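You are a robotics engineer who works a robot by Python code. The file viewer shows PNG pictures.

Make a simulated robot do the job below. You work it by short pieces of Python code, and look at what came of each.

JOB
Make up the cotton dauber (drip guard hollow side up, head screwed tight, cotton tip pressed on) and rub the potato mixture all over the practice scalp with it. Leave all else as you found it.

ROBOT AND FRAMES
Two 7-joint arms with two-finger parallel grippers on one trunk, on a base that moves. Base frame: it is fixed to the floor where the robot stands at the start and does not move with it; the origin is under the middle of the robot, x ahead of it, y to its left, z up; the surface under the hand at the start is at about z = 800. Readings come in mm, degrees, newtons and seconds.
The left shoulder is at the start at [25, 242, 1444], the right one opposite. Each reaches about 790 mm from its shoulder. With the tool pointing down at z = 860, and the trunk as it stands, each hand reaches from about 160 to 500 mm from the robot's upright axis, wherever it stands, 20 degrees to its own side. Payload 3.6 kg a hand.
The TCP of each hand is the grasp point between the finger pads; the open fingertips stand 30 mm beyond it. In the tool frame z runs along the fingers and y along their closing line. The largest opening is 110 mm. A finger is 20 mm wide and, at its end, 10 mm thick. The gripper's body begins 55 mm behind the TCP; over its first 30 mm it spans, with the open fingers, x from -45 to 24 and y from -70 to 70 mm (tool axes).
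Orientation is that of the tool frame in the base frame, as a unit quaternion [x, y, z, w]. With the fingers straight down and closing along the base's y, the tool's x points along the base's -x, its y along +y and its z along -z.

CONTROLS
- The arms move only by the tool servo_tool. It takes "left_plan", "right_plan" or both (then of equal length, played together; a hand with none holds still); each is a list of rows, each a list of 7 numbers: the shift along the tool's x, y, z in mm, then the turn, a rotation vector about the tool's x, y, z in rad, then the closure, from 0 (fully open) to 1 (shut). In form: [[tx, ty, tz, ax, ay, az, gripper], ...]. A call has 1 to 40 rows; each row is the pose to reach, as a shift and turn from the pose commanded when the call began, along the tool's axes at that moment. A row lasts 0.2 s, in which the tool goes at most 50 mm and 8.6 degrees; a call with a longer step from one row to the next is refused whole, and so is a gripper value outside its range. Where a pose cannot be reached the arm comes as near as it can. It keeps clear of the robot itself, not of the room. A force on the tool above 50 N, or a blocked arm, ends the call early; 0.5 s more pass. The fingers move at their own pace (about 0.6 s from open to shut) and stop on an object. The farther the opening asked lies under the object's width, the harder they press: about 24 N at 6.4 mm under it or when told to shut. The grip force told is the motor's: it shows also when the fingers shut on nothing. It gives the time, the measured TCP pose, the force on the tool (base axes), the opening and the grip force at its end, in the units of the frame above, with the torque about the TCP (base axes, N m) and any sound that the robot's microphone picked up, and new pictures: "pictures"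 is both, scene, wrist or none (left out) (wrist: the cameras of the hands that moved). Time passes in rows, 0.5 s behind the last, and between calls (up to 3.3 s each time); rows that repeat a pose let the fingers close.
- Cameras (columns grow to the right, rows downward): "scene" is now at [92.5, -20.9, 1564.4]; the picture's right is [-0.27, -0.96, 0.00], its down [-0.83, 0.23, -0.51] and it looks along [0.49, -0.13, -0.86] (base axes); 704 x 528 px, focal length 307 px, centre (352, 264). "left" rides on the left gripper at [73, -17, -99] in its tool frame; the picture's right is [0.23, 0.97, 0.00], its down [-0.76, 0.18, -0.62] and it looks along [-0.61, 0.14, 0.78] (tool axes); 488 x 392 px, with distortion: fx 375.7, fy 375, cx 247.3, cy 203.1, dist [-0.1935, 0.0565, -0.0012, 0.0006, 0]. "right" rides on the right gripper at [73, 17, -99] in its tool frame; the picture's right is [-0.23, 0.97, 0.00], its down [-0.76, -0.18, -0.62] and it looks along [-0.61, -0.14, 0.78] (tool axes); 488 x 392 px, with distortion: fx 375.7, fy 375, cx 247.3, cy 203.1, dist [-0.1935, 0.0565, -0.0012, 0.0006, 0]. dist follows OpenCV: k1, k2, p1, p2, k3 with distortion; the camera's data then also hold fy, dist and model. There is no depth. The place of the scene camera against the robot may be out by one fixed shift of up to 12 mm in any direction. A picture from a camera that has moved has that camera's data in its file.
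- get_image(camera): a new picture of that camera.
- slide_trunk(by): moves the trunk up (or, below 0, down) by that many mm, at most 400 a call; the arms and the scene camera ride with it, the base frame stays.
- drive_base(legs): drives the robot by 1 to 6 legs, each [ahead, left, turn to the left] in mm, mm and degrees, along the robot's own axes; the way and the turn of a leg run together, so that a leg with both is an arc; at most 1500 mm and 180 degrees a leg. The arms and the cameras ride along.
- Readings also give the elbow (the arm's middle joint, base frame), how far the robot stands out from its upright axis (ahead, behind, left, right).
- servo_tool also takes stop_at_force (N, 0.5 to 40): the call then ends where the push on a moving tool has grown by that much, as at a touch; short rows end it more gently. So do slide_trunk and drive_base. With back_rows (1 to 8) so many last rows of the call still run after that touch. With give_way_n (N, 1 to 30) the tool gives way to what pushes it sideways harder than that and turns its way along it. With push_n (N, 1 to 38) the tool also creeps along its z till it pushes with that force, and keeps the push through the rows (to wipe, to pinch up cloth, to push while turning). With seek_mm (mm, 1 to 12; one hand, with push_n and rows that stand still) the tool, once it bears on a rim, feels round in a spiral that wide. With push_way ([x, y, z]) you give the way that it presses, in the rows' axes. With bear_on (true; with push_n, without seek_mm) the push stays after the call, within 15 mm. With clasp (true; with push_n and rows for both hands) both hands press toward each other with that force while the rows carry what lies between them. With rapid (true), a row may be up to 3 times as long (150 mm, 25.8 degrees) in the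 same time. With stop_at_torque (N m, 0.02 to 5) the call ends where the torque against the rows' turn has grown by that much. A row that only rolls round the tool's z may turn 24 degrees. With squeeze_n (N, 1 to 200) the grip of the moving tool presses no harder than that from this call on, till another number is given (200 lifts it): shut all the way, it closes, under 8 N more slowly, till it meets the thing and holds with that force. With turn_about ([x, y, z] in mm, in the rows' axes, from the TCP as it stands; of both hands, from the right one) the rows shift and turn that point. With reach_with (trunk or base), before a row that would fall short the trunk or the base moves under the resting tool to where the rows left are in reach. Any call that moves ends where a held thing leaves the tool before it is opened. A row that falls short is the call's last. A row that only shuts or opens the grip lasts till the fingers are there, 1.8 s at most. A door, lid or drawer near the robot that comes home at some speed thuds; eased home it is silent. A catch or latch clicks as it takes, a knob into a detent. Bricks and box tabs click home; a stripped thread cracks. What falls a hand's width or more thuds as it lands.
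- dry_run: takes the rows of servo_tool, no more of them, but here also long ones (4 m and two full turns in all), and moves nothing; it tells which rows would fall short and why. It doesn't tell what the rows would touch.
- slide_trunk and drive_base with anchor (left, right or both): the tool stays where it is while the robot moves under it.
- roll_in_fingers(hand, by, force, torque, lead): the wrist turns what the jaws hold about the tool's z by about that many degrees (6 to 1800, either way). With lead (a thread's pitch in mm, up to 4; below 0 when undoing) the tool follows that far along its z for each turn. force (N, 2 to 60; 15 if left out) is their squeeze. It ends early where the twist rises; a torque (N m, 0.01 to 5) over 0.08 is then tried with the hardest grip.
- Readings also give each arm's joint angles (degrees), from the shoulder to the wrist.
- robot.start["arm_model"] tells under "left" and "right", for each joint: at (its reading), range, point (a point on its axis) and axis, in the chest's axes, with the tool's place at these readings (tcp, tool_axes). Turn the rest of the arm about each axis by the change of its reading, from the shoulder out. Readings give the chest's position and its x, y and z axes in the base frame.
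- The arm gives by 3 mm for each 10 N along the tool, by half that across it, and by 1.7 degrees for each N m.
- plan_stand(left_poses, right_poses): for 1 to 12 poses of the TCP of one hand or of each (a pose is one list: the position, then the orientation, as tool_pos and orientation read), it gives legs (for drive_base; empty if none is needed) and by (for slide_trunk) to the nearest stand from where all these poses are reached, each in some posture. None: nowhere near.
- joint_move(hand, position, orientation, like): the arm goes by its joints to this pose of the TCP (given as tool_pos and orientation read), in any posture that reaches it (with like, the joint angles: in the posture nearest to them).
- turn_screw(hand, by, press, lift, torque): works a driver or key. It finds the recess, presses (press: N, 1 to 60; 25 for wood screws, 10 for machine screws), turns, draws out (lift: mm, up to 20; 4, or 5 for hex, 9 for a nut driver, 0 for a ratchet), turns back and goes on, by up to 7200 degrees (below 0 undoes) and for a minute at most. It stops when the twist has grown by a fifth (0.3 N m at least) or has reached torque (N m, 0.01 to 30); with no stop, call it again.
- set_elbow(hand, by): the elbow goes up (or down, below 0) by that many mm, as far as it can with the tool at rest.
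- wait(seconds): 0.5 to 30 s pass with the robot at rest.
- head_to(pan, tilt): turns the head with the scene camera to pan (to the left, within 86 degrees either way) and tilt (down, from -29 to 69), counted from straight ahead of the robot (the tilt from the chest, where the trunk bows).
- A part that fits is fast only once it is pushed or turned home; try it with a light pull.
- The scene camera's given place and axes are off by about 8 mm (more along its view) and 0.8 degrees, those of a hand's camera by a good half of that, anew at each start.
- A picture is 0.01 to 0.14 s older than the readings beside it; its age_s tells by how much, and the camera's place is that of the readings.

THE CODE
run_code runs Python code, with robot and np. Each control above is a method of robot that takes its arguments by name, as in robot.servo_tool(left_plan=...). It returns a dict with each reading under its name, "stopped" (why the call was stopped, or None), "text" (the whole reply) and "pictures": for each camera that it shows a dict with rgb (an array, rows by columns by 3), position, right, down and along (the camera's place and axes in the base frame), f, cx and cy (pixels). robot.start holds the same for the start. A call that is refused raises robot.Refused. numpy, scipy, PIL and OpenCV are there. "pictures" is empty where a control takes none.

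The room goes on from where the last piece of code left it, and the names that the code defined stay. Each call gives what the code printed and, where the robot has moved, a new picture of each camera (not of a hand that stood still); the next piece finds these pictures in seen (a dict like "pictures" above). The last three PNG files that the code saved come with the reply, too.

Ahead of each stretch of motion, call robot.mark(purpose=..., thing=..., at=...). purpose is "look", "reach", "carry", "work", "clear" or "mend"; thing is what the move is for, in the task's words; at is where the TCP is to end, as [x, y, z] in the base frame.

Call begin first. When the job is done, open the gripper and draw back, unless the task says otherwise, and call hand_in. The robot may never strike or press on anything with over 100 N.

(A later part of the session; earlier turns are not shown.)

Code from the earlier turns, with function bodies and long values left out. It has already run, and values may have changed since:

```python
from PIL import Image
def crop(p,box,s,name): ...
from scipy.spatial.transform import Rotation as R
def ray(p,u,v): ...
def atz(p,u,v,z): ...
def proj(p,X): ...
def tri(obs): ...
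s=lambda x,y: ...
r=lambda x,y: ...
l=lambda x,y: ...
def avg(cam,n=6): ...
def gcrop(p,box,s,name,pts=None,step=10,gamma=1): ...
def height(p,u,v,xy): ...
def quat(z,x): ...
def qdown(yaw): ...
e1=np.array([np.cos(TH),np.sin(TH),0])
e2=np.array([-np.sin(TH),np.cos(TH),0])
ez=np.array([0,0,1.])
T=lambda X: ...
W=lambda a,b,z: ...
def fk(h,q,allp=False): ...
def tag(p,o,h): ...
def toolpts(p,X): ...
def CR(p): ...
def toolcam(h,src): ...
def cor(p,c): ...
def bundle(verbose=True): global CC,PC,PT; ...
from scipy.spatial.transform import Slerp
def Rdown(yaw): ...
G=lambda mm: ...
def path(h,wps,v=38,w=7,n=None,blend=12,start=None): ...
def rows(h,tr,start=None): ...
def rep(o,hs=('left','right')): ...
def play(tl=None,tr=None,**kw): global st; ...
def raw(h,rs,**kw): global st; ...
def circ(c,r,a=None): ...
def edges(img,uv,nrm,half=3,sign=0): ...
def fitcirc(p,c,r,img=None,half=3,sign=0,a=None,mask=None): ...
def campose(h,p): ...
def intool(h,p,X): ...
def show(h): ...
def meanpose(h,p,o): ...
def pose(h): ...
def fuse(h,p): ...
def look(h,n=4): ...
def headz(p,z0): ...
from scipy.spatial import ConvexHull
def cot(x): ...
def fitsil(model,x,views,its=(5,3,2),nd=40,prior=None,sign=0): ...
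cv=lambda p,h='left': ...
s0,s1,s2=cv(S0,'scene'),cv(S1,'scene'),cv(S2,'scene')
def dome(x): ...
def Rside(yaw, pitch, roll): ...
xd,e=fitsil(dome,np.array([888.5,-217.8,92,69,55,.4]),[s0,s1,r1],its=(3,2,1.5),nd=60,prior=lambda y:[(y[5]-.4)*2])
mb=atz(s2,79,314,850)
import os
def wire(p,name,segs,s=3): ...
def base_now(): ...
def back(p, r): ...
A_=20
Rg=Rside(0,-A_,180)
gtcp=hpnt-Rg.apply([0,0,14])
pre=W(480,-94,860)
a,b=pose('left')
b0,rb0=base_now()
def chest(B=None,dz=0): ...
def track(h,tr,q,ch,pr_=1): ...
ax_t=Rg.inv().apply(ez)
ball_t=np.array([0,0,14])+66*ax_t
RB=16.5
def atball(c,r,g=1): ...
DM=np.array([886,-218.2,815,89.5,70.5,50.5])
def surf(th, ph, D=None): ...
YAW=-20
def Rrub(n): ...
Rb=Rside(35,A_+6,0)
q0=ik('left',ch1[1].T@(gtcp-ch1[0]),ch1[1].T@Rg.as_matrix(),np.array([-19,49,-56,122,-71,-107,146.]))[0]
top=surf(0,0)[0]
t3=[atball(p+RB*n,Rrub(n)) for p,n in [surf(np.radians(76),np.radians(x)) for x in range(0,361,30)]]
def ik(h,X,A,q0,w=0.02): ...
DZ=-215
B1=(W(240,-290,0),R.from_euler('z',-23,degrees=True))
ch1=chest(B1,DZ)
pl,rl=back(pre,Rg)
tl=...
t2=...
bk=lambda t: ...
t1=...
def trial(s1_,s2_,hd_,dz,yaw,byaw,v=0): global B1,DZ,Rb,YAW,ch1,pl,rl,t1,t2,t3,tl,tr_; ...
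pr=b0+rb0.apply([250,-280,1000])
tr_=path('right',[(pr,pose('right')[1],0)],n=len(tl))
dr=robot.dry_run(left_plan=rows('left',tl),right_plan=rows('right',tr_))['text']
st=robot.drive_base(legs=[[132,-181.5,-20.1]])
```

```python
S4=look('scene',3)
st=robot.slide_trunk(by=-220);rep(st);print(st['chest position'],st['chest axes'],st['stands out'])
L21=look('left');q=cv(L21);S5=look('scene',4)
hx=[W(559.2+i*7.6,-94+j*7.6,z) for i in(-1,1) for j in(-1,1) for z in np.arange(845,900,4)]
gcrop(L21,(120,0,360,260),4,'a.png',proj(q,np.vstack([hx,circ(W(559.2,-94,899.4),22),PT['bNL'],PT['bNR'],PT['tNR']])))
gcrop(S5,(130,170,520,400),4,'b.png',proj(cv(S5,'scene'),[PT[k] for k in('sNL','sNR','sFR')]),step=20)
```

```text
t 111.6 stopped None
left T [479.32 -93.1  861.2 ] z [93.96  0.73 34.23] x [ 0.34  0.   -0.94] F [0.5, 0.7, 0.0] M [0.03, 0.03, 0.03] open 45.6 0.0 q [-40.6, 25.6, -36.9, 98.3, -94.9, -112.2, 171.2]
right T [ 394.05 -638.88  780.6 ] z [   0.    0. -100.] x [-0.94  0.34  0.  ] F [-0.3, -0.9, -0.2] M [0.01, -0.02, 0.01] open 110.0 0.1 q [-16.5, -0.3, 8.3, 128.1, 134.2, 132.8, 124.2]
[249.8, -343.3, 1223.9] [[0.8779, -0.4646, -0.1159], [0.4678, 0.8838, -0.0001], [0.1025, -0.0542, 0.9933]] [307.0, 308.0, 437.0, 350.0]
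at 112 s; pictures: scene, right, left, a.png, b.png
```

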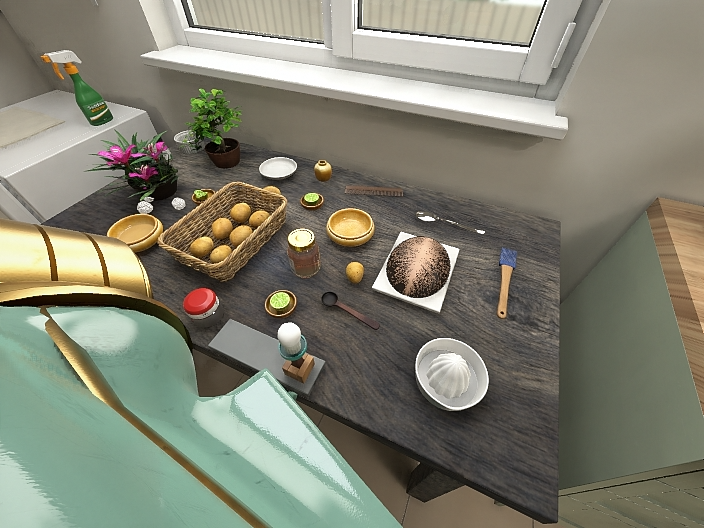

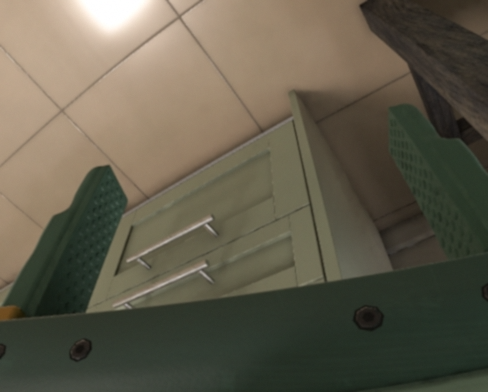

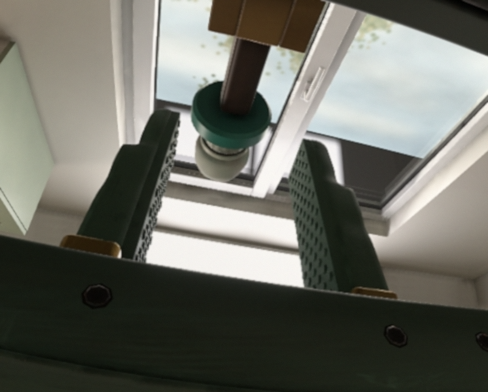

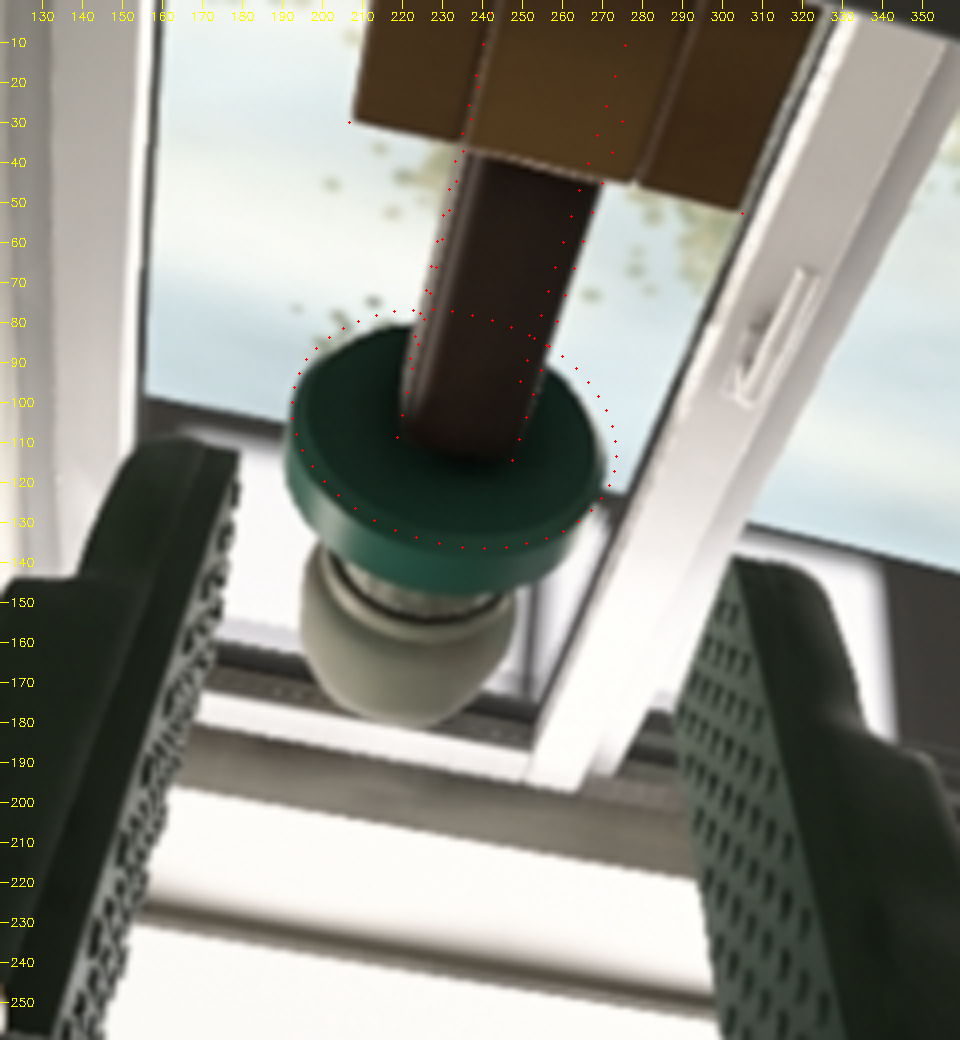

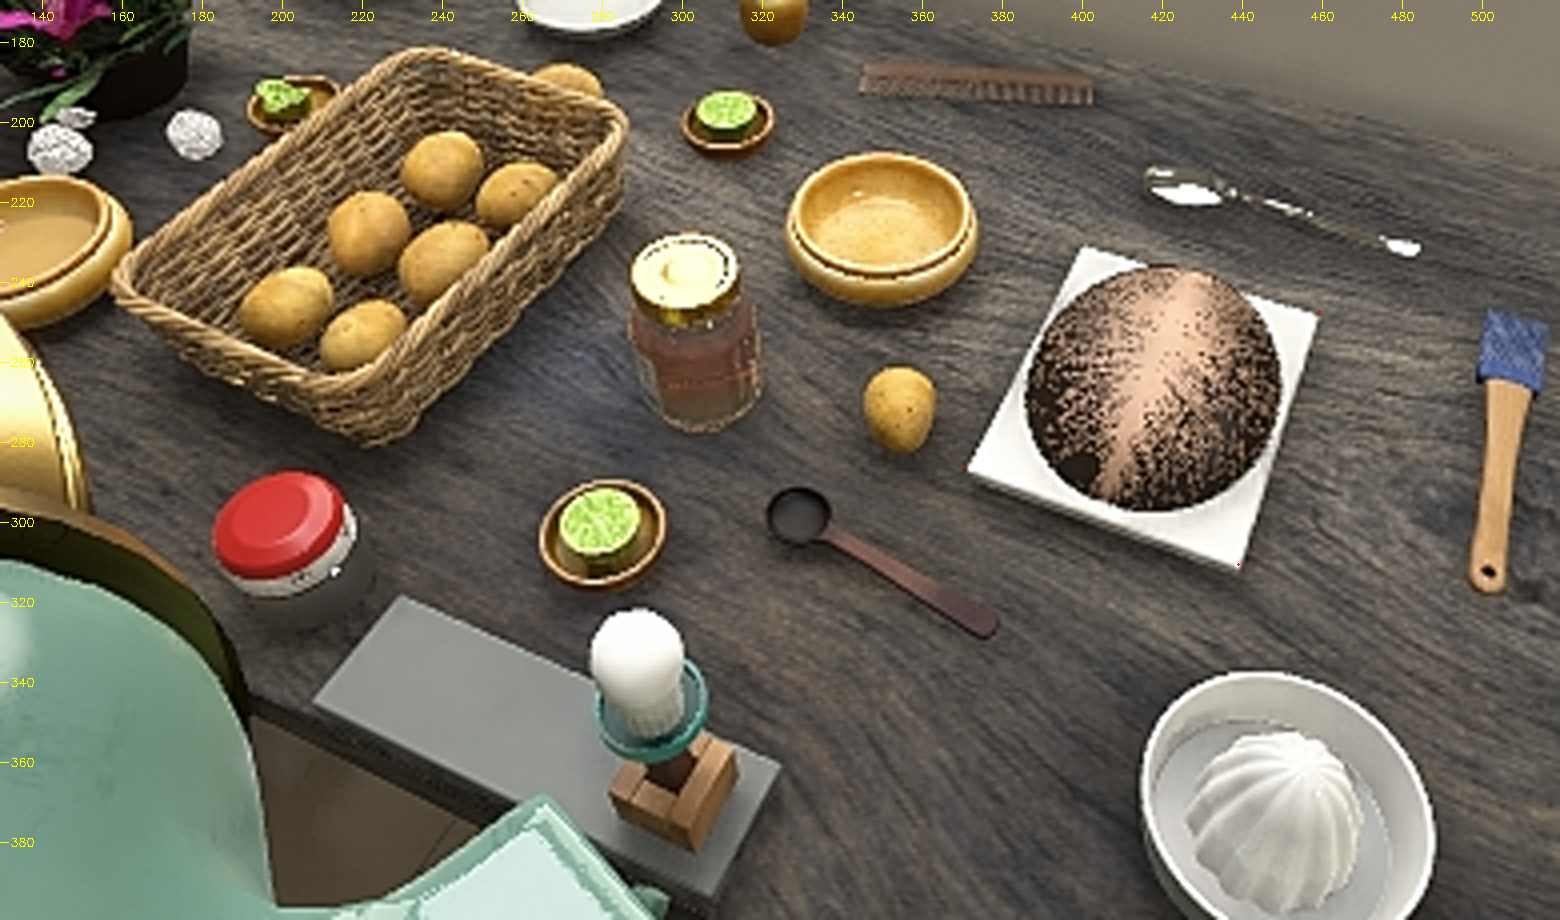

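```python
gcrop(S5,(320,200,382,252),12,'a.png');gcrop(S4,(160,252,222,304),12,'b.png')
Image.fromarray(np.hstack([np.array(Image.open('a.png')),np.array(Image.open('b.png'))])).save('a.png');os.remove('b.png')
ta=path('left',[(gtcp-Rg.apply([0,0,25]),Rg,G(40)),(gtcp,Rg,G(36))],v=14)
print(robot.dry_run(left_plan=rows('left',ta))['text'])
for byaw in (25,35):
  Rb=Rside(byaw,A_+6,0)
  for nm,wps in dict(A=[(W(620,-70,990),Rside(3,-12,220),1),(W(690,60,1010),Rside(byaw*.4,2,300),1),(W(680,300,1010),Rside(byaw*.9,20,360),1)],
     B=[(W(640,-80,970),Rside(0,-12,225),1),(W(730,30,1010),Rside(byaw*.3,2,300),1),(W(720,280,1010),Rside(byaw*.9,16,360),1)],
     C=[(W(660,-120,975),Rside(0,-10,235),1),(W(780,-60,1020),Rside(byaw*.3,6,330),1),(W(760,250,1020),Rside(byaw*.9,18,360),1)]).items():
    t1=path('left',[(gtcp+[0,0,50],Rg,1)]+wps+[atball([mb[0],mb[1],900],Rb)],start=(gtcp,Rg))
    t2=path('left',[atball([mb[0],mb[1],920],Rb),atball(W(800,130,940),Rside((YAW+byaw)/2,22,0)),atball(top+[0,0,50],Rrub(ez))],start=t1[-1][:2])
    allr=ta[-1:]+t1[1::3]+t2[2::4]+t3
    print(byaw,nm,len(t1),len(allr)-13,robot.dry_run(left_plan=rows('left',allr))['text'][:200])
```

```text
every row is in reach
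Traceback (most recent call last):
  File "code47", line 14, in <module>
    print(byaw,nm,len(t1),len(allr)-13,robot.dry_run(left_plan=rows('left',allr))['text'][:200])
                                       ~~~~~~~~~~~~~^^^^^^^^^^^^^^^^^^^^^^^^^^^^^
Refused: row 28 goes too far
at 112 s; pictures: scene, a.png
```

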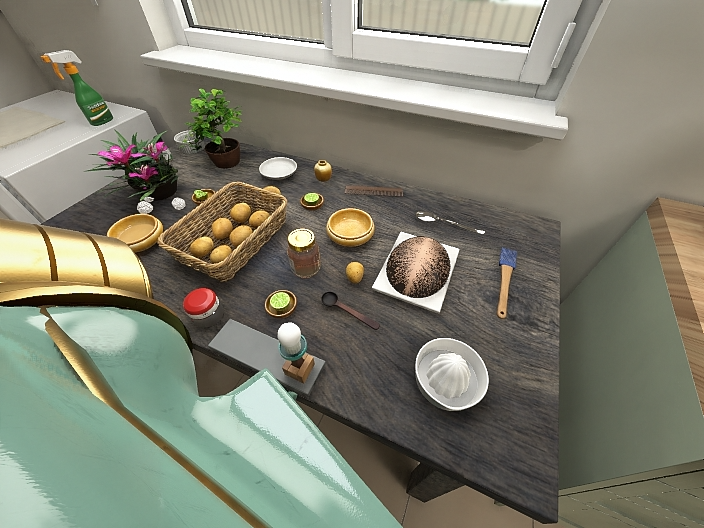

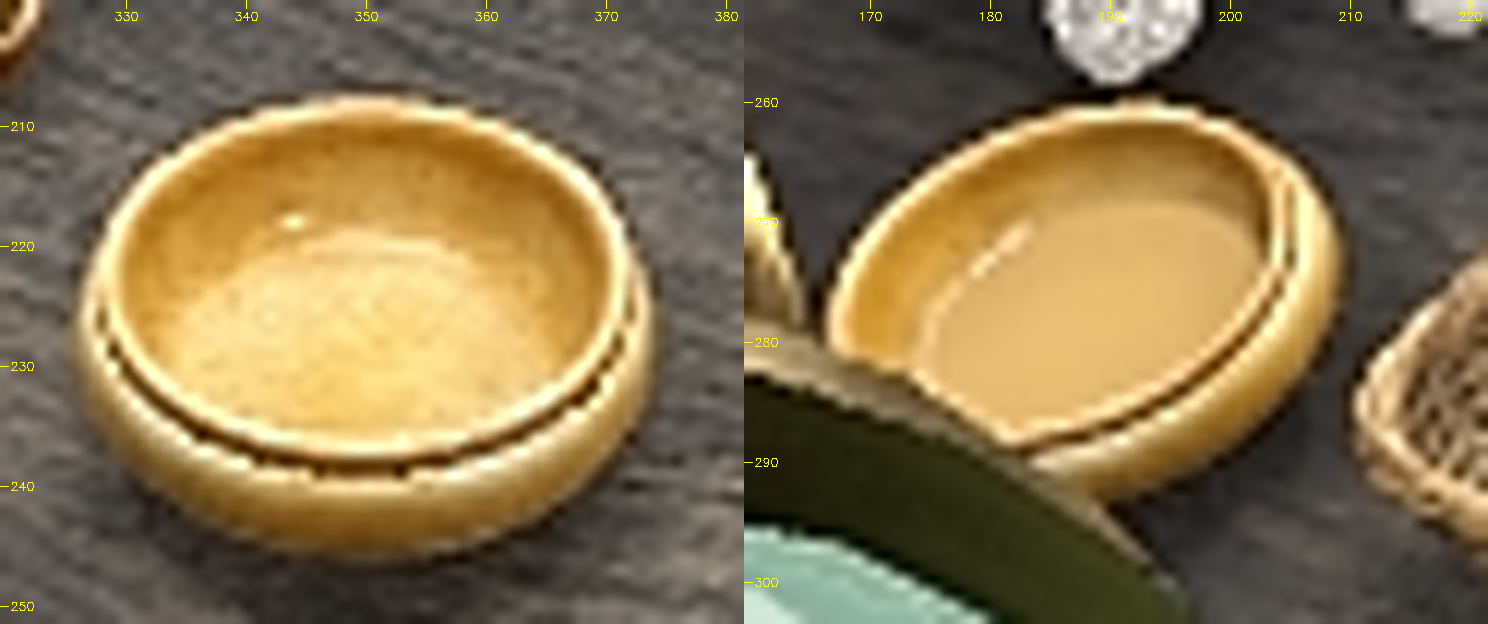

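```python
def rows(h,tr,start=None):
    p0,r0=start or pose(h);out=[];prev=np.zeros(3)
    for p,r,g in tr:
        v=(r0.inv()*r).as_rotvec();m=np.linalg.norm(v)
        if m>1e-6: v=min([v*(1+k*2*np.pi/m) for k in(-1,0,1)],key=lambda x:np.linalg.norm(x-prev))
        prev=v;out.append([*map(float,r0.inv().apply(p-p0)),*map(float,v),float(g)])
    return out
for byaw in (25,40):
  Rb=Rside(byaw,A_+6,0)
  for nm,wps in dict(A=[(W(620,-70,990),Rside(3,-12,220),1),(W(690,60,1010),Rside(byaw*.4,2,300),1),(W(680,300,1010),Rside(byaw*.9,20,360),1)],
     B=[(W(640,-80,970),Rside(0,-12,225),1),(W(730,30,1010),Rside(byaw*.3,2,300),1),(W(720,280,1010),Rside(byaw*.9,16,360),1)],
     C=[(W(660,-120,975),Rside(0,-10,235),1),(W(780,-60,1020),Rside(byaw*.3,6,330),1),(W(760,250,1020),Rside(byaw*.9,18,360),1)]).items():
    t1=path('left',[(gtcp+[0,0,50],Rg,1)]+wps+[atball([mb[0],mb[1],900],Rb)],start=(gtcp,Rg))
    t2=path('left',[atball([mb[0],mb[1],920],Rb),atball(W(800,130,940),Rside((YAW+byaw)/2,22,0)),atball(top+[0,0,50],Rrub(ez))],start=t1[-1][:2])
    allr=ta[-1:]+t1[1::3]+t2[2::4]+t3
    print(byaw,nm,len(t1),len(allr)-13,robot.dry_run(left_plan=rows('left',allr))['text'][:200])
```

```text
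25 A 34 17 every row is in reach
25 B 34 17 every row is in reach
25 C 39 19 every row is in reach
40 A 34 17 every row is in reach
40 B 35 18 every row is in reach
40 C 39 19 every row is in reach
at 112 s; pictures: scene
```

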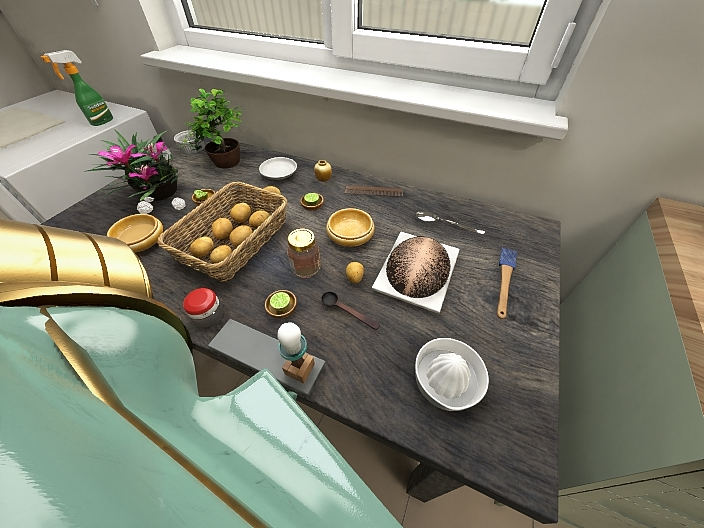

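```python
play(tl=ta)
a,b=show('left')
L22=look('left');q=cv(L22)
gcrop(L22,(120,0,360,260),4,'a.png',proj(q,np.vstack([hx,circ(W(559.2,-94,899.4),22),PT['bNL'],PT['bNR']])),gamma=.6)
```

```text
t 113.4 stopped None
left T [546.08 -93.91 873.4 ] z [93.86  0.34 34.49] x [ 0.34 -0.   -0.94] F [0.9, -0.1, 0.9] M [0.01, 0.01, 0.02] open 36.7 0.0 q [-35.0, 30.7, -35.2, 104.2, -92.1, -102.8, 163.1]
  > left joints allow a turn about the tool's z of: [360.0, -10.0]
left pose [545.43 -93.89 873.26] z [53.78  0.09 19.76] x [ 0.34 -0.   -0.94]
at 113 s; pictures: scene, left, a.png
```

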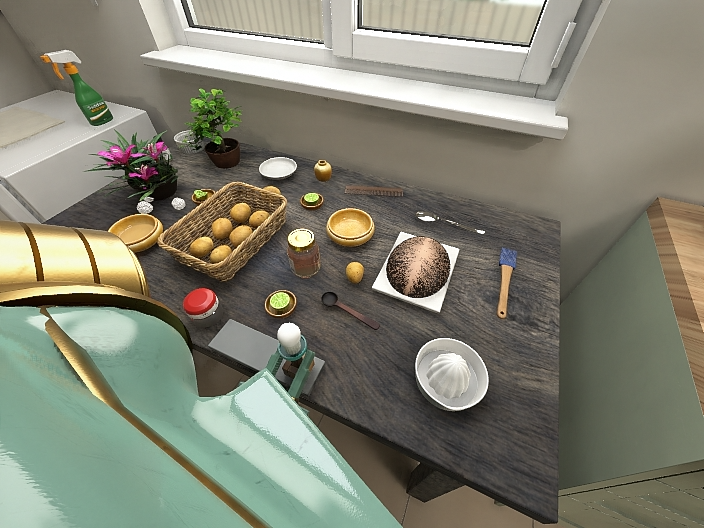

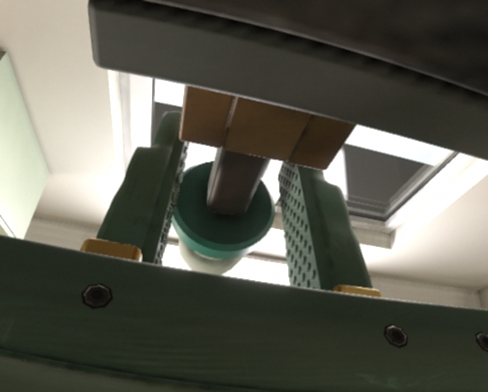

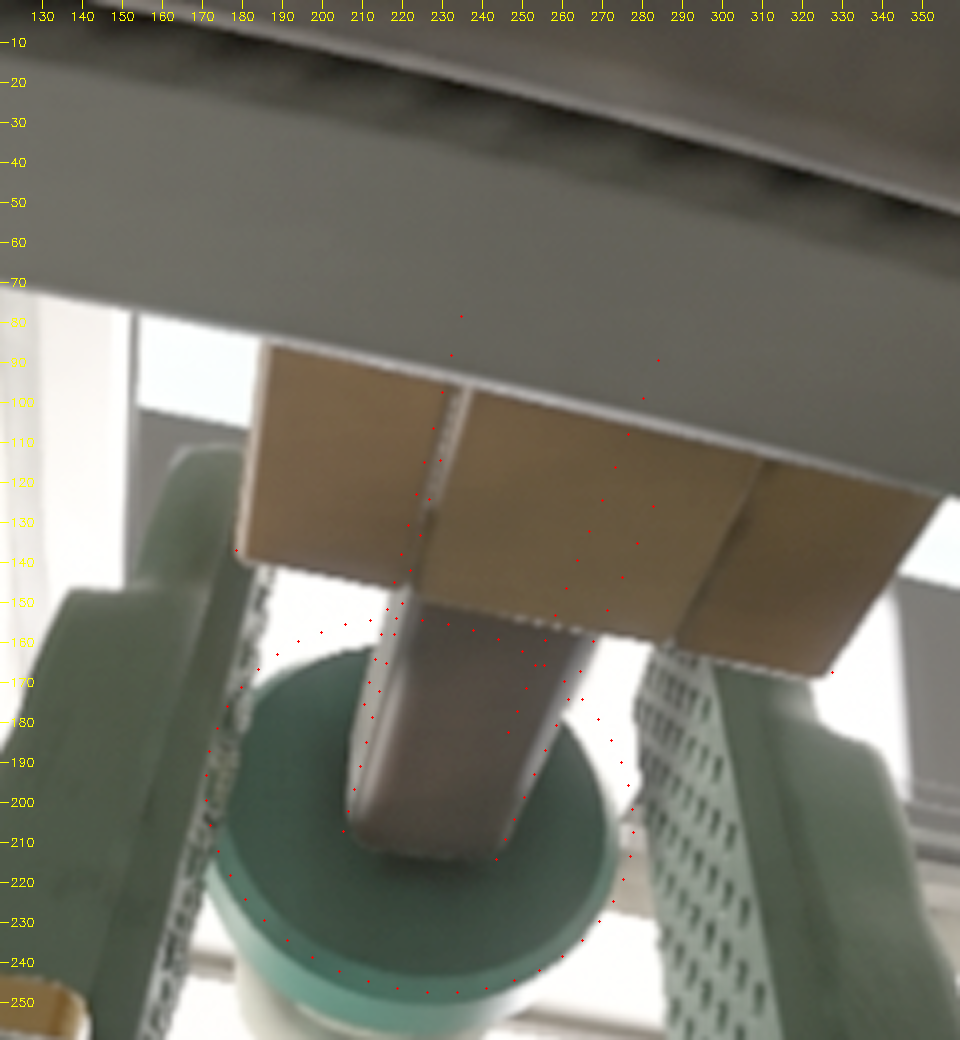

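```python
raw('left',[[0,0,0,0,0,0,1]],squeeze_n=200)
ga,gb=show('left');L23=look('left')
robot.mark(purpose="carry",thing="cotton dauber",at=atball([mb[0],mb[1],900],Rside(30,26,0))[0].tolist())
play(tl=[(ga+[0,0,z],gb,1) for z in (4,12,24,38,50)])
L24=look('left')
s4,s5=cv(S4,'scene'),cv(S5,'scene')
x_,e=fitsil(lambda x:np.vstack([circ([x[0],x[1],x[2]],x[3]),circ([x[0],x[1],800+.62*(x[2]-800)],x[3]*1.11),circ([x[0],x[1],800+.3*(x[2]-800)],x[3]*1.04)]),np.array([mb[0],mb[1],848,60]),[dict(s2),dict(s4,mask=lambda e:e[:,1]<277+(e[:,0]-165)*.6),dict(s5,mask=lambda e:e[:,1]<232+(e[:,0]-108)*.55)],its=(4,2,1.5));print(T(x_[:3]),x_[3],e)
mb=x_[:3].copy();ims=[]
for v in (s2,s4,s5):
    uv=proj(v,circ(mb,x_[3]));c=uv.mean(0).astype(int);gcrop(v,(c[0]-38,c[1]-35,c[0]+42,c[1]+35),6,'a.png',uv);ims.append(np.array(Image.open('a.png')))
Image.fromarray(np.hstack(ims)).save('a.png')
print('flowers',T(tri([(s4,169,213),(s5,117,156),(s0,97,173)])[0]))
```

```text
t 114.0 stopped None
left T [546.08 -93.91 873.1 ] z [93.86  0.34 34.49] x [ 0.34 -0.   -0.94] F [0.1, 0.1, 0.2] M [0.02, -0.02, 0.03] open 15.3 24.3 q [-35.0, 30.6, -35.1, 104.1, -92.1, -102.8, 163.1]
  > left_mean force: [-0.12, 0.25, 0.39]
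  > right_mean force: [-0.23, -0.11, -0.16]
  > left joints allow a turn about the tool's z of: [360.0, -10.0]
left pose [545.43 -93.9  873.01] z [53.78  0.1  19.77] x [ 0.34 -0.   -0.94]
t 115.4 stopped None
left T [544.9  -92.67 922.4 ] z [93.96 -0.05 34.24] x [ 0.34 -0.   -0.94] F [0.0, -0.6, -0.8] M [0.02, 0.0, -0.05] open 15.3 24.2 q [-39.5, 35.5, -34.7, 116.7, -91.3, -100.6, 155.0]
  > left joints allow a turn about the tool's z of: [330.0, -10.0]
[690.08 465.72 839.91] 56.38202140889364 0.21230507527343434
flowers [818.79 602.51 941.54]
at 115 s; pictures: scene, left, a.png
```

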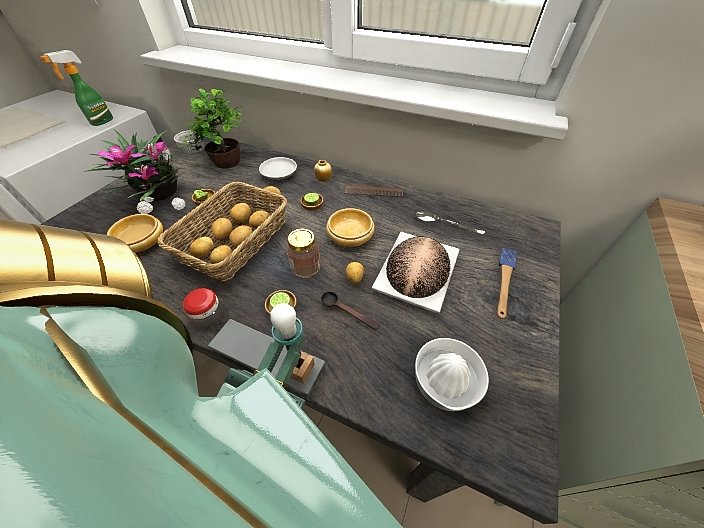

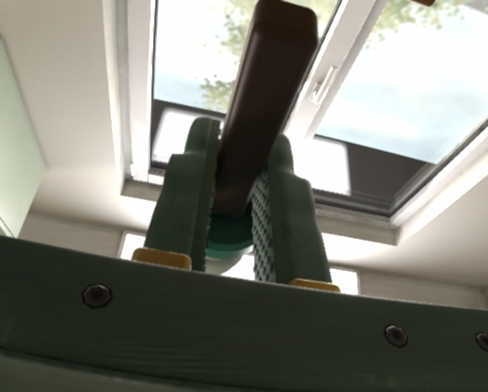

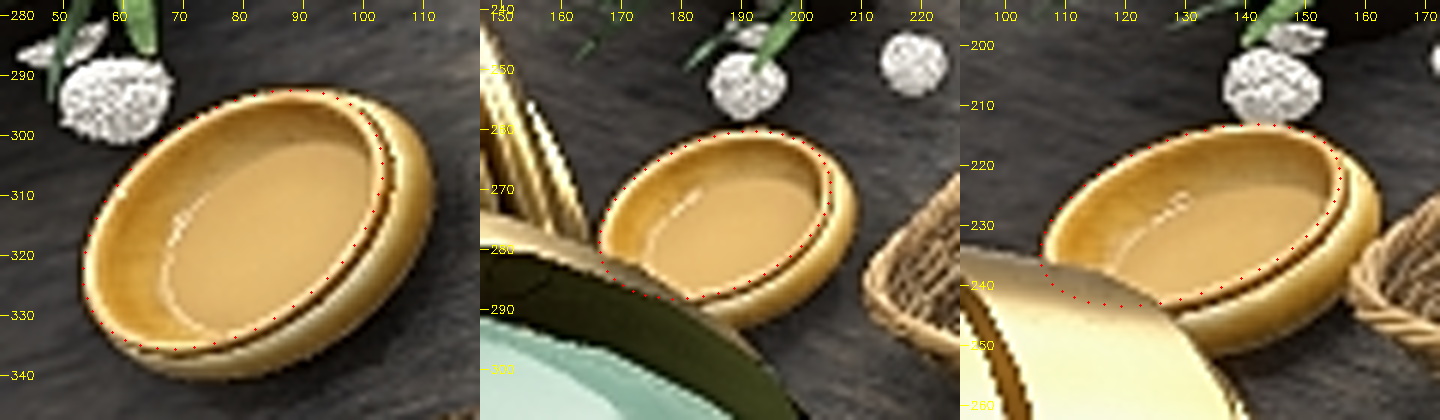

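```python
print('basket NL',[(T(X),e) for X,e in [tri([(s5,159,239),(s4,212,286),(s2,125,298)]),tri([(s5,215,266),(s4,262,310)])]])
import itertools
def boxpts(x,y,z,n=(4,7,3)):return np.array(list(itertools.product(*[np.linspace(*r,k) for r,k in zip((x,y,z),n)])))
aa=np.linspace(0,2*np.pi,12,endpoint=False)
ux=np.cross([0,1,0],ax_t)
HP=dict(body=boxpts((-45,24),(-70,70),(-100,-55)),cam=boxpts((55,110),(-42,8),(-135,-85),(3,3,3)),fing=boxpts((-10,10),(-22,22),(-55,30),(2,2,5)),
  wrist=np.vstack([np.c_[55*np.cos(aa),55*np.sin(aa),0*aa+z] for z in(-130,-190,-240)]),
  guard=np.array([0,0,14])+32*ax_t+22*(np.outer(np.cos(aa),ux)+np.outer(np.sin(aa),[0,1,0])))
def dist(Pw,dome_=True):
    X=np.c_[Pw@e1,Pw@e2,Pw[:,2]];D={}
    def bx(a,b,z):return np.linalg.norm(np.maximum(0,np.c_[np.maximum(a[0]-X[:,0],X[:,0]-a[1]),np.maximum(b[0]-X[:,1],X[:,1]-b[1]),X[:,2]-z]),axis=1)
    def cy(c,r,z):return np.hypot(np.maximum(0,np.linalg.norm(X[:,:2]-c,axis=1)-r),np.maximum(0,X[:,2]-z))
    D=dict(table=bx((518,1250),(-540,800),800),tray=bx((526,592),(-128,91),816),block=bx((539,580),(-114,-73),846),basket=bx((660,970),(140,365),862),board=bx((786,989),(-295,-141),812.5),
      timer=cy((584,147),35,862),jar=cy((783,27),37,903),potato=cy((808,-91),26,838),juicer=cy((659,-339),64,855),lime=cy((660,15),36,835),bowl2=cy((924,-21),63,851),bowl=cy((690,466),63,841),flower=cy((850,640),140,960))
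    if dome_:
        u=(X-DM[:3])/DM[3:];k=np.linalg.norm(u,axis=1);D['dome']=k*(k-1)/np.linalg.norm(u/DM[3:],axis=1)
    return D
def clear(tr,ball=True,top_=4):
    best={}
    for i,(p,r,g) in enumerate(tr):
        for k,v in list(HP.items())+([('ball',ball_t[None])] if ball else []):
            for n,d in dist(p+r.apply(v)).items():
                m=d.min()-(RB if k=='ball' else 0)
                if m<best.get((k,n),(1e9,))[0]:best[(k,n)]=(round(float(m),1),i)
    print(sorted(best.items(),key=lambda x:x[1])[:top_])
Rb=Rside(25,A_+8,0)
t1=path('left',[(W(565,-65,975),Rside(1,-15,205),1),(W(680,70,1010),Rside(10,2,295),1),(W(680,290,1020),Rside(22,20,360),1),atball([mb[0],mb[1],925],Rb)],blend=25)
clear(t1);print(len(t1),robot.dry_run(left_plan=rows('left',t1))['text'])
clear([atball([mb[0],mb[1],825],Rb)],False)
```

```text
basket NL [(array([674.77, 334.56, 871.09]), [3.8, 2.6, 6.4]), (array([653.2 , 143.8 , 887.94]), [3.2, 3.2])]
[(('cam', 'table'), (11.4, 1)), (('cam', 'tray'), (15.8, 2)), (('cam', 'block'), (26.9, 3)), (('body', 'block'), (53.6, 0))]
33 every row is in reach
[(('guard', 'bowl'), (14.6, 0)), (('body', 'basket'), (22.9, 0)), (('fing', 'bowl'), (33.0, 0)), (('body', 'bowl'), (43.2, 0))]
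at 115 s; pictures: scene
```

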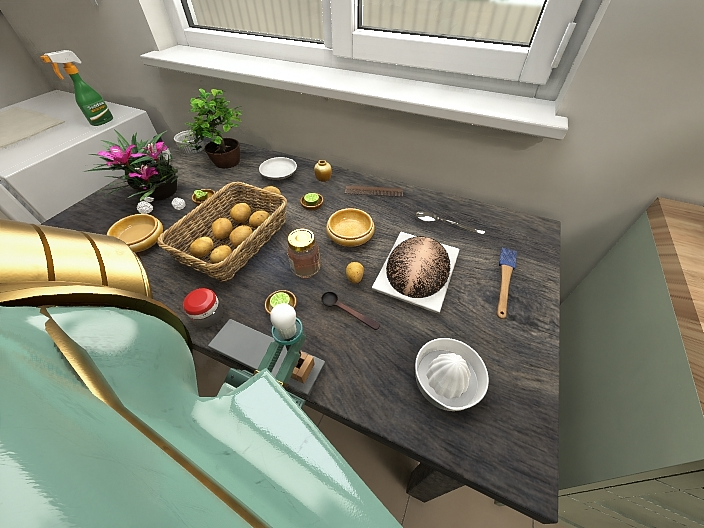

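```python
t1=path('left',[(W(556,-68,978),Rside(1,-15,205),1),(W(675,70,1015),Rside(10,2,295),1),(W(675,290,1025),Rside(22,22,360),1),atball(W(660,410,935),Rb)],blend=25)
clear(t1);dr=robot.dry_run(left_plan=rows('left',t1))['text'];print(len(t1),dr)
if dr.startswith('every'):
    play(tl=t1);print(T(np.array(st['left_elbow'])))
    L25=look('left');q=cv(L25)
    gcrop(L25,(0,0,488,330),3,'a.png',proj(q,np.vstack([circ(mb,56.4),circ([mb[0],mb[1],815],48)])),step=20)
```

```text
[(('cam', 'table'), (14.0, 0)), (('cam', 'tray'), (21.3, 1)), (('cam', 'block'), (34.1, 2)), (('body', 'block'), (54.5, 0))]
31 every row is in reach
t 122.7 stopped None
left T [ 656.38  406.   1006.9 ] z [ 79.99  37.53 -46.82] x [0.42 0.2  0.88] F [0.4, -0.5, -0.1] M [-0.01, 0.03, 0.01] open 15.3 23.7 q [-48.0, 120.3, -75.7, 94.5, -18.6, -90.9, 73.2]
  > left joints allow a turn about the tool's z of: [250.0, -350.0]
[ 595.23  144.85 1294.2 ]
at 123 s; pictures: scene, left, a.png
```

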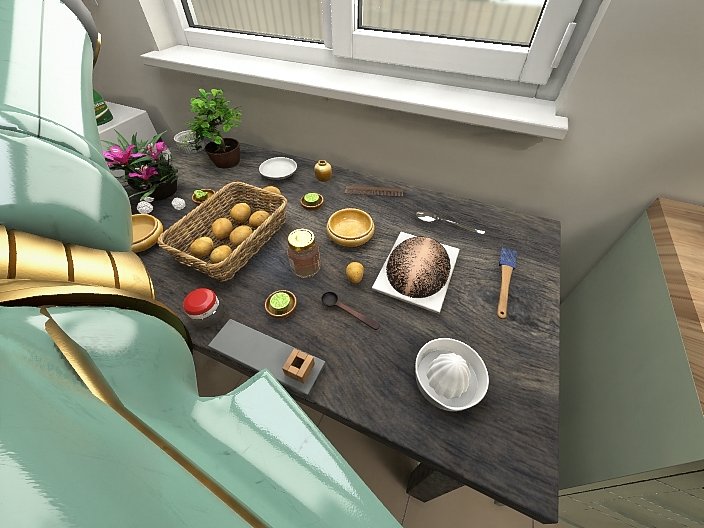

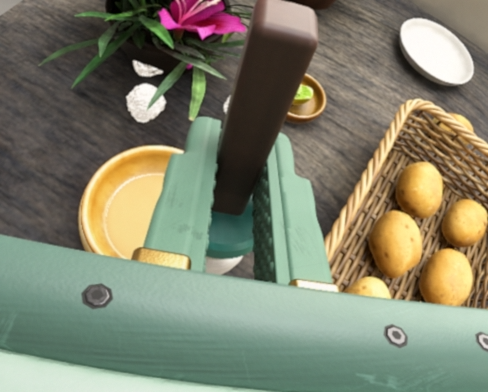

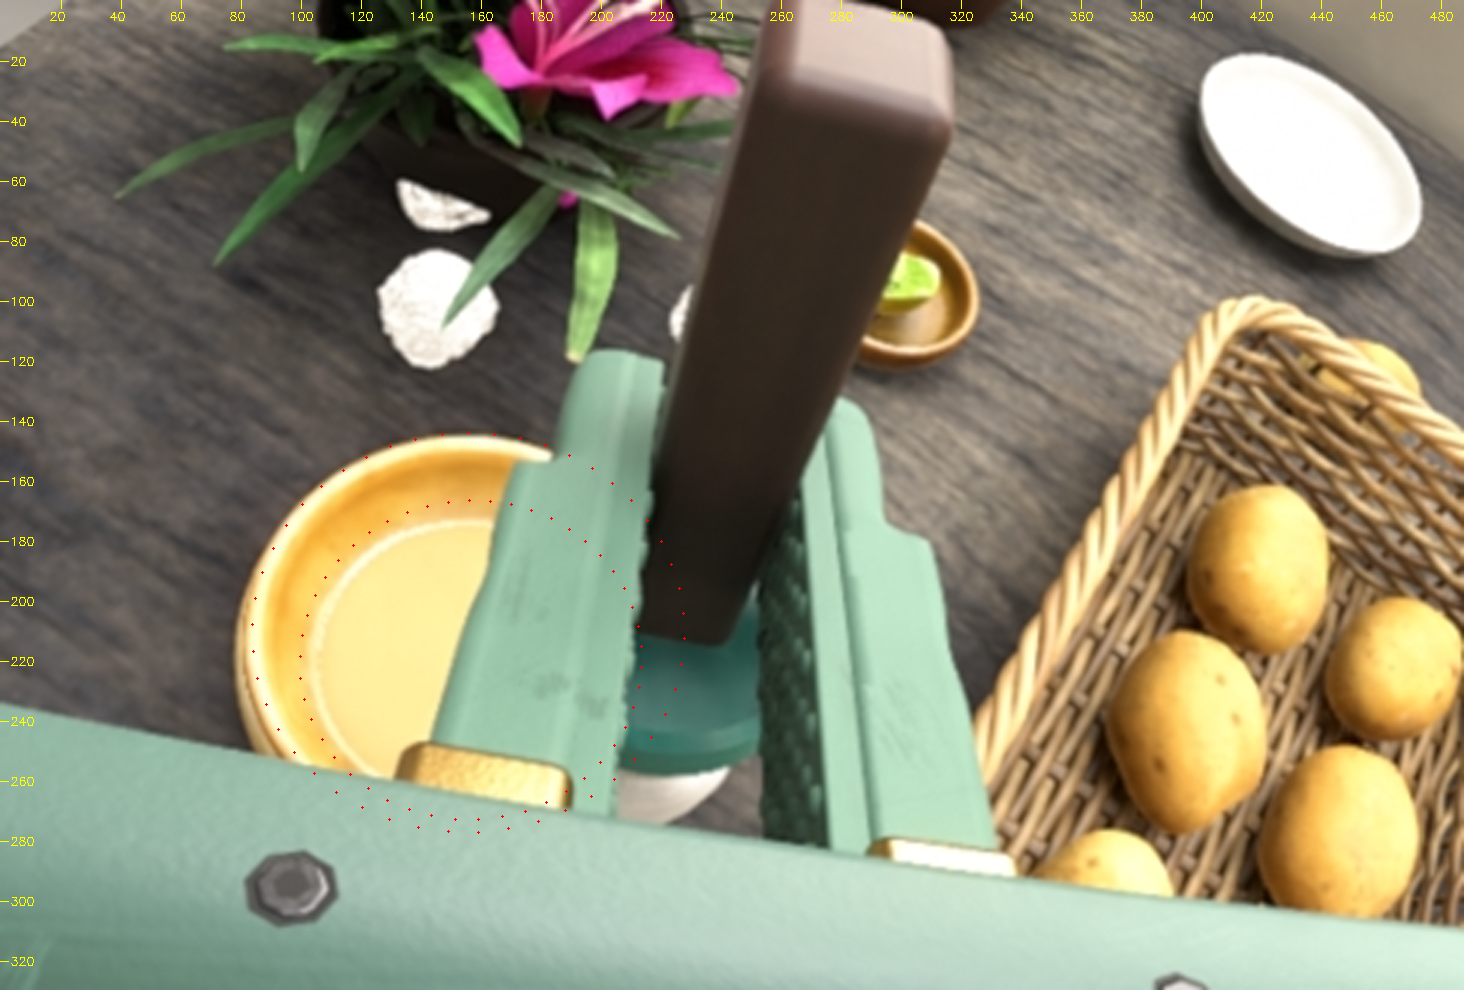

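```python
print('basket rim',[T(atz(q,*u,z)) for u in((323,240),(400,105)) for z in(860,885)],T(tri([(q,415,101),(s5,237,182)])[0]))
print('level',[fitcirc(v,[mb[0],mb[1],812],44,half=2,a=np.radians(np.linspace(10,110,20))) for v in (q,s2)],mb)
robot.mark(purpose="work",thing="potato mixture",at=atball([mb[0],mb[1],822],Rb)[0].tolist())
play(tl=path('left',[atball([mb[0],mb[1],895],Rb),atball([mb[0],mb[1],845],Rb)],v=28,blend=15))
def ballnow():
    a,b=pose('left');c=a+b.apply(ball_t);print('ball',T(c));return c
ballnow()
play(tl=path('left',[atball([mb[0],mb[1],818],Rb)],v=3.5),stop_at_force=2.5)
c=ballnow();L26=look('left');crop(L26,(100,120,380,320),4,'a.png')
```

```text
basket rim [array([734.88, 343.06, 860.  ]), array([722.12, 348.18, 885.  ]), array([911.17, 336.37, 860.  ]), array([881.32, 342.13, 885.  ])] [932.19 323.84 861.62]
level [(array([746.18, 365.98, 812.  ]), np.float64(44.75), np.float64(0.12), 18), (array([752.16, 373.65, 812.  ]), np.float64(40.57), np.float64(0.49), 20)] [748.18 365.15 839.91]
t 124.3 stopped None
left T [685.89 464.07 917.6 ] z [ 80.03  37.46 -46.81] x [0.43 0.19 0.88] F [-0.9, -1.1, -1.1] M [0.01, -0.01, 0.02] open 15.3 24.2 q [-45.7, 98.7, -56.7, 63.5, -40.0, -64.3, 60.0]
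  > left joints allow a turn about the tool's z of: [230.0, -110.0]
ball [689.08 466.27 845.15]
t 126.3 stopped stopped in row 8 (left hand): the force on the tool changed by as much as was asked; the commanded pose now lies on the row's line, as far along as the tool got
left T [689.28 464.35 901.3 ] z [ 80.15  37.5  -46.57] x [0.42 0.19 0.88] F [0.0, 1.3, -0.1] M [0.04, -0.03, 0.01] open 15.3 24.3 q [-44.7, 95.1, -52.6, 60.3, -44.4, -60.6, 56.9]
  > left joints allow a turn about the tool's z of: [230.0, -110.0]
  > stopped in row 8 (left hand): the force on the tool changed by as much as was asked; the commanded pose now lies on the row's line, as far along as the tool got
ball [690.99 466.24 830.03]
at 126 s; pictures: scene, left, a.png
```

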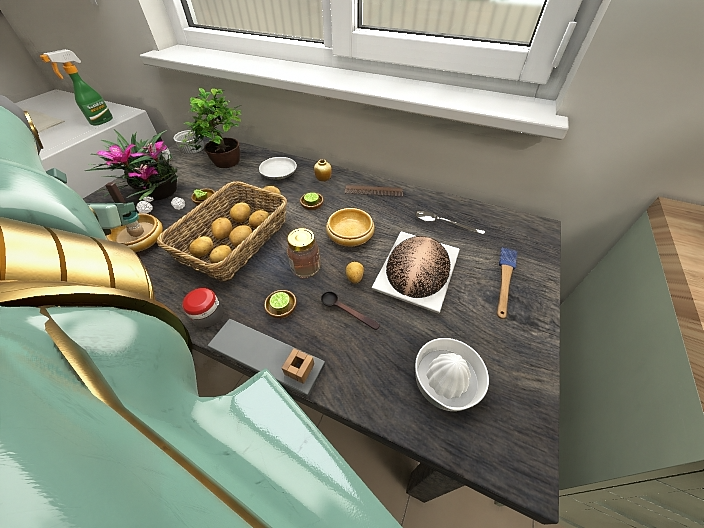

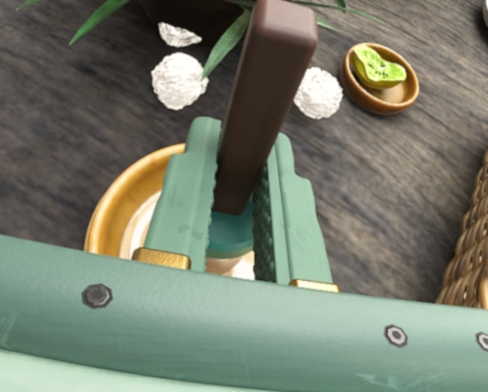

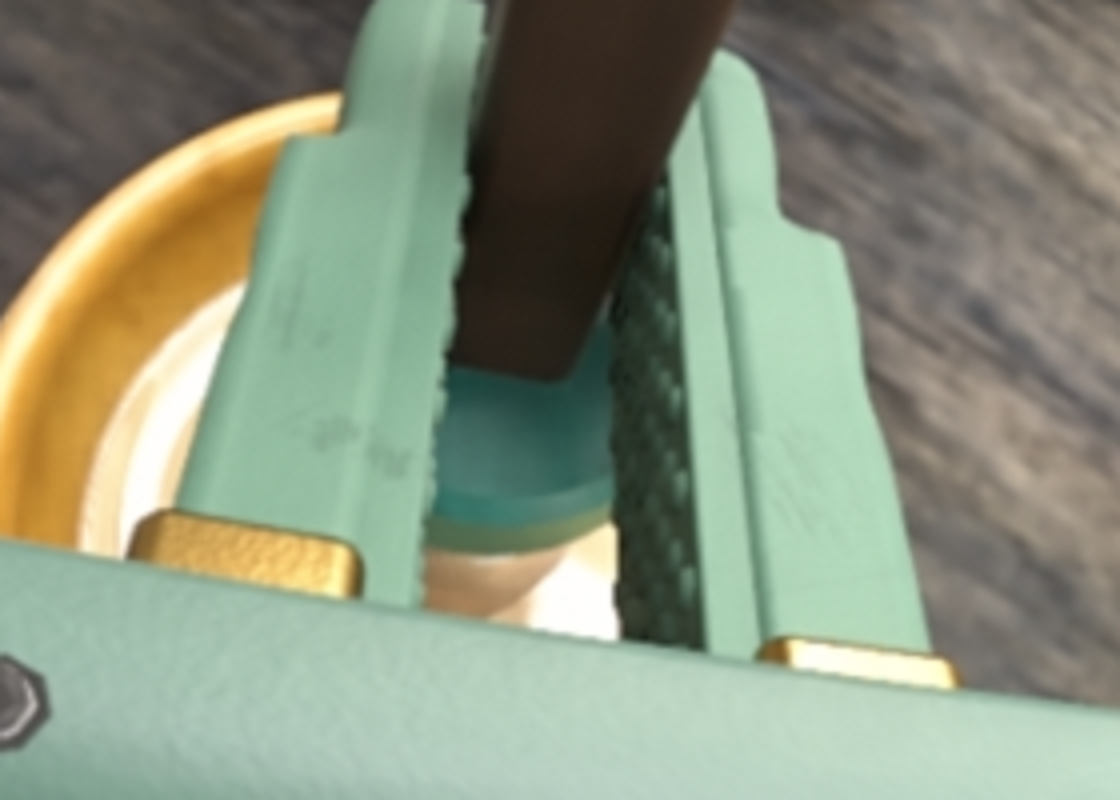

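```python
S6=look('scene',3);a,b=pose('left')
play(tl=[(a+[0,0,z],b,1) for z in (0,0,0,0,0,0,3,9,17,27,38,48,56,60)])
S7=look('scene',3);L27=look('left');c=ballnow()
ims=[]
for v in (S6,S7):gcrop(v,(85,165,185,260),7,'a.png');ims.append(np.array(Image.open('a.png')))
Image.fromarray(np.hstack(ims)).save('a.png')
ch=chest()
t2=path('left',[atball(W(700,430,935),Rb),atball(W(790,130,950),Rside(15,24,0)),atball(W(840,-130,940),Rside(YAW,26,0))],blend=30)
clear(t2);print(len(t2),robot.dry_run(left_plan=rows('left',t2[1::2]+t3))['text'])
```

```text
t 130.3 stopped None
left T [686.39 466.26 961.9 ] z [ 79.96  37.74 -46.71] x [0.42 0.19 0.88] F [-0.2, 0.3, -0.6] M [0.01, 0.02, -0.02] open 15.3 24.2 q [-43.8, 106.2, -67.4, 69.4, -34.6, -70.5, 67.4]
  > left joints allow a turn about the tool's z of: [250.0, -110.0]
ball [689.62 467.78 889.65]
[(('ball', 'jar'), (26.4, 13)), (('ball', 'bowl'), (42.8, 0)), (('ball', 'basket'), (59.6, 3)), (('fing', 'flower'), (67.0, 0))]
19 every row is in reach
at 130 s; pictures: scene, left, a.png
```

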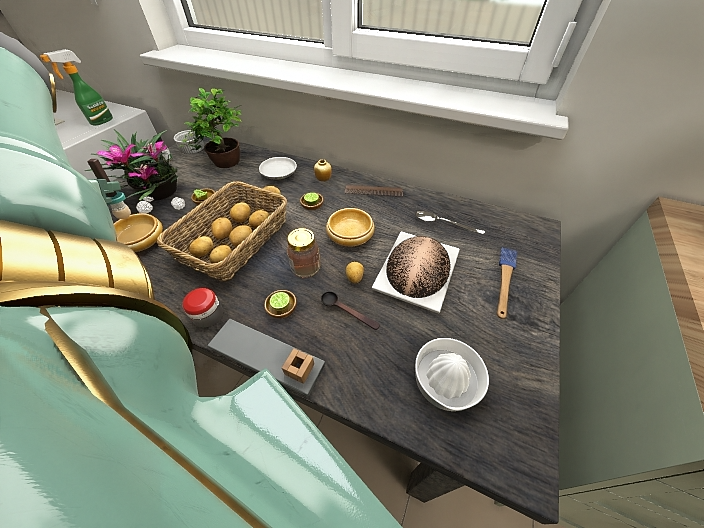

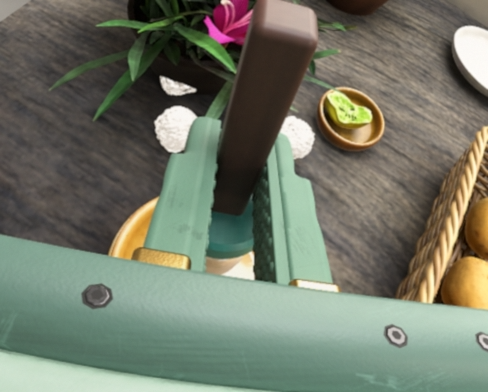

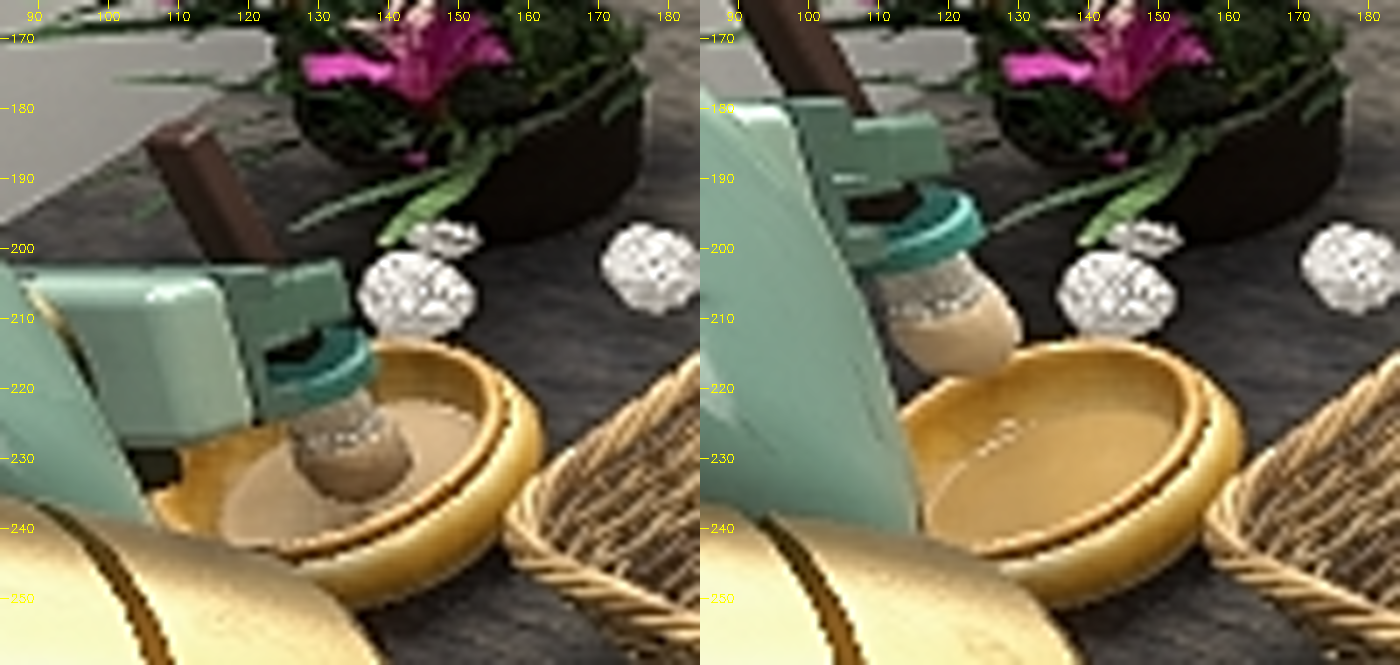

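```python
robot.mark(purpose="carry",thing="cotton dauber",at=atball(top+[0,0,RB],Rrub(ez))[0].tolist())
t2=path('left',[atball(W(700,430,940),Rb),atball(W(770,110,968),Rside(15,24,0)),atball(W(825,-130,945),Rside(YAW,26,0))],blend=30)
clear(t2);dr=robot.dry_run(left_plan=rows('left',t2))['text'];print(dr)
if dr.startswith('every'):
    play(tl=t2);print(T(np.array(st['left_elbow'])));c=ballnow()
    L28=look('left');q=cv(L28);S8=look('scene',3);s8=cv(S8,'scene')
    uv=proj(q,dome(xd));gcrop(L28,(150,50,488,330),4,'a.png',np.vstack([uv[ConvexHull(uv).vertices],proj(q,[PT[k] for k in('sNL','sNR','sFR')])]),step=20)
    sph=c+RB*R.random(400,random_state=0).apply(ez);uv=proj(s8,sph);cc=uv.mean(0).astype(int)
    gcrop(S8,(cc[0]-60,cc[1]-80,cc[0]+60,cc[1]+40),7,'b.png',uv[ConvexHull(uv).vertices])
```

```text
[(('ball', 'jar'), (37.0, 14)), (('ball', 'bowl'), (43.5, 0)), (('ball', 'basket'), (66.7, 3)), (('fing', 'flower'), (66.8, 0))]
every row is in reach
t 134.7 stopped None
left T [ 819.35 -131.35 1020.7 ] z [ 89.62   7.61 -43.71] x [0.44 0.04 0.9 ] F [-0.2, -0.6, -0.5] M [-0.02, 0.03, 0.0] open 15.3 23.8 q [-50.5, 135.6, 20.0, 134.9, 43.8, -98.7, -9.6]
  > left joints allow a turn about the tool's z of: [170.0, -200.0]
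[ 663.68   42.98 1321.7 ]
ball [ 824.71 -130.45  948.51]
at 135 s; pictures: scene, left, a.png, b.png
```

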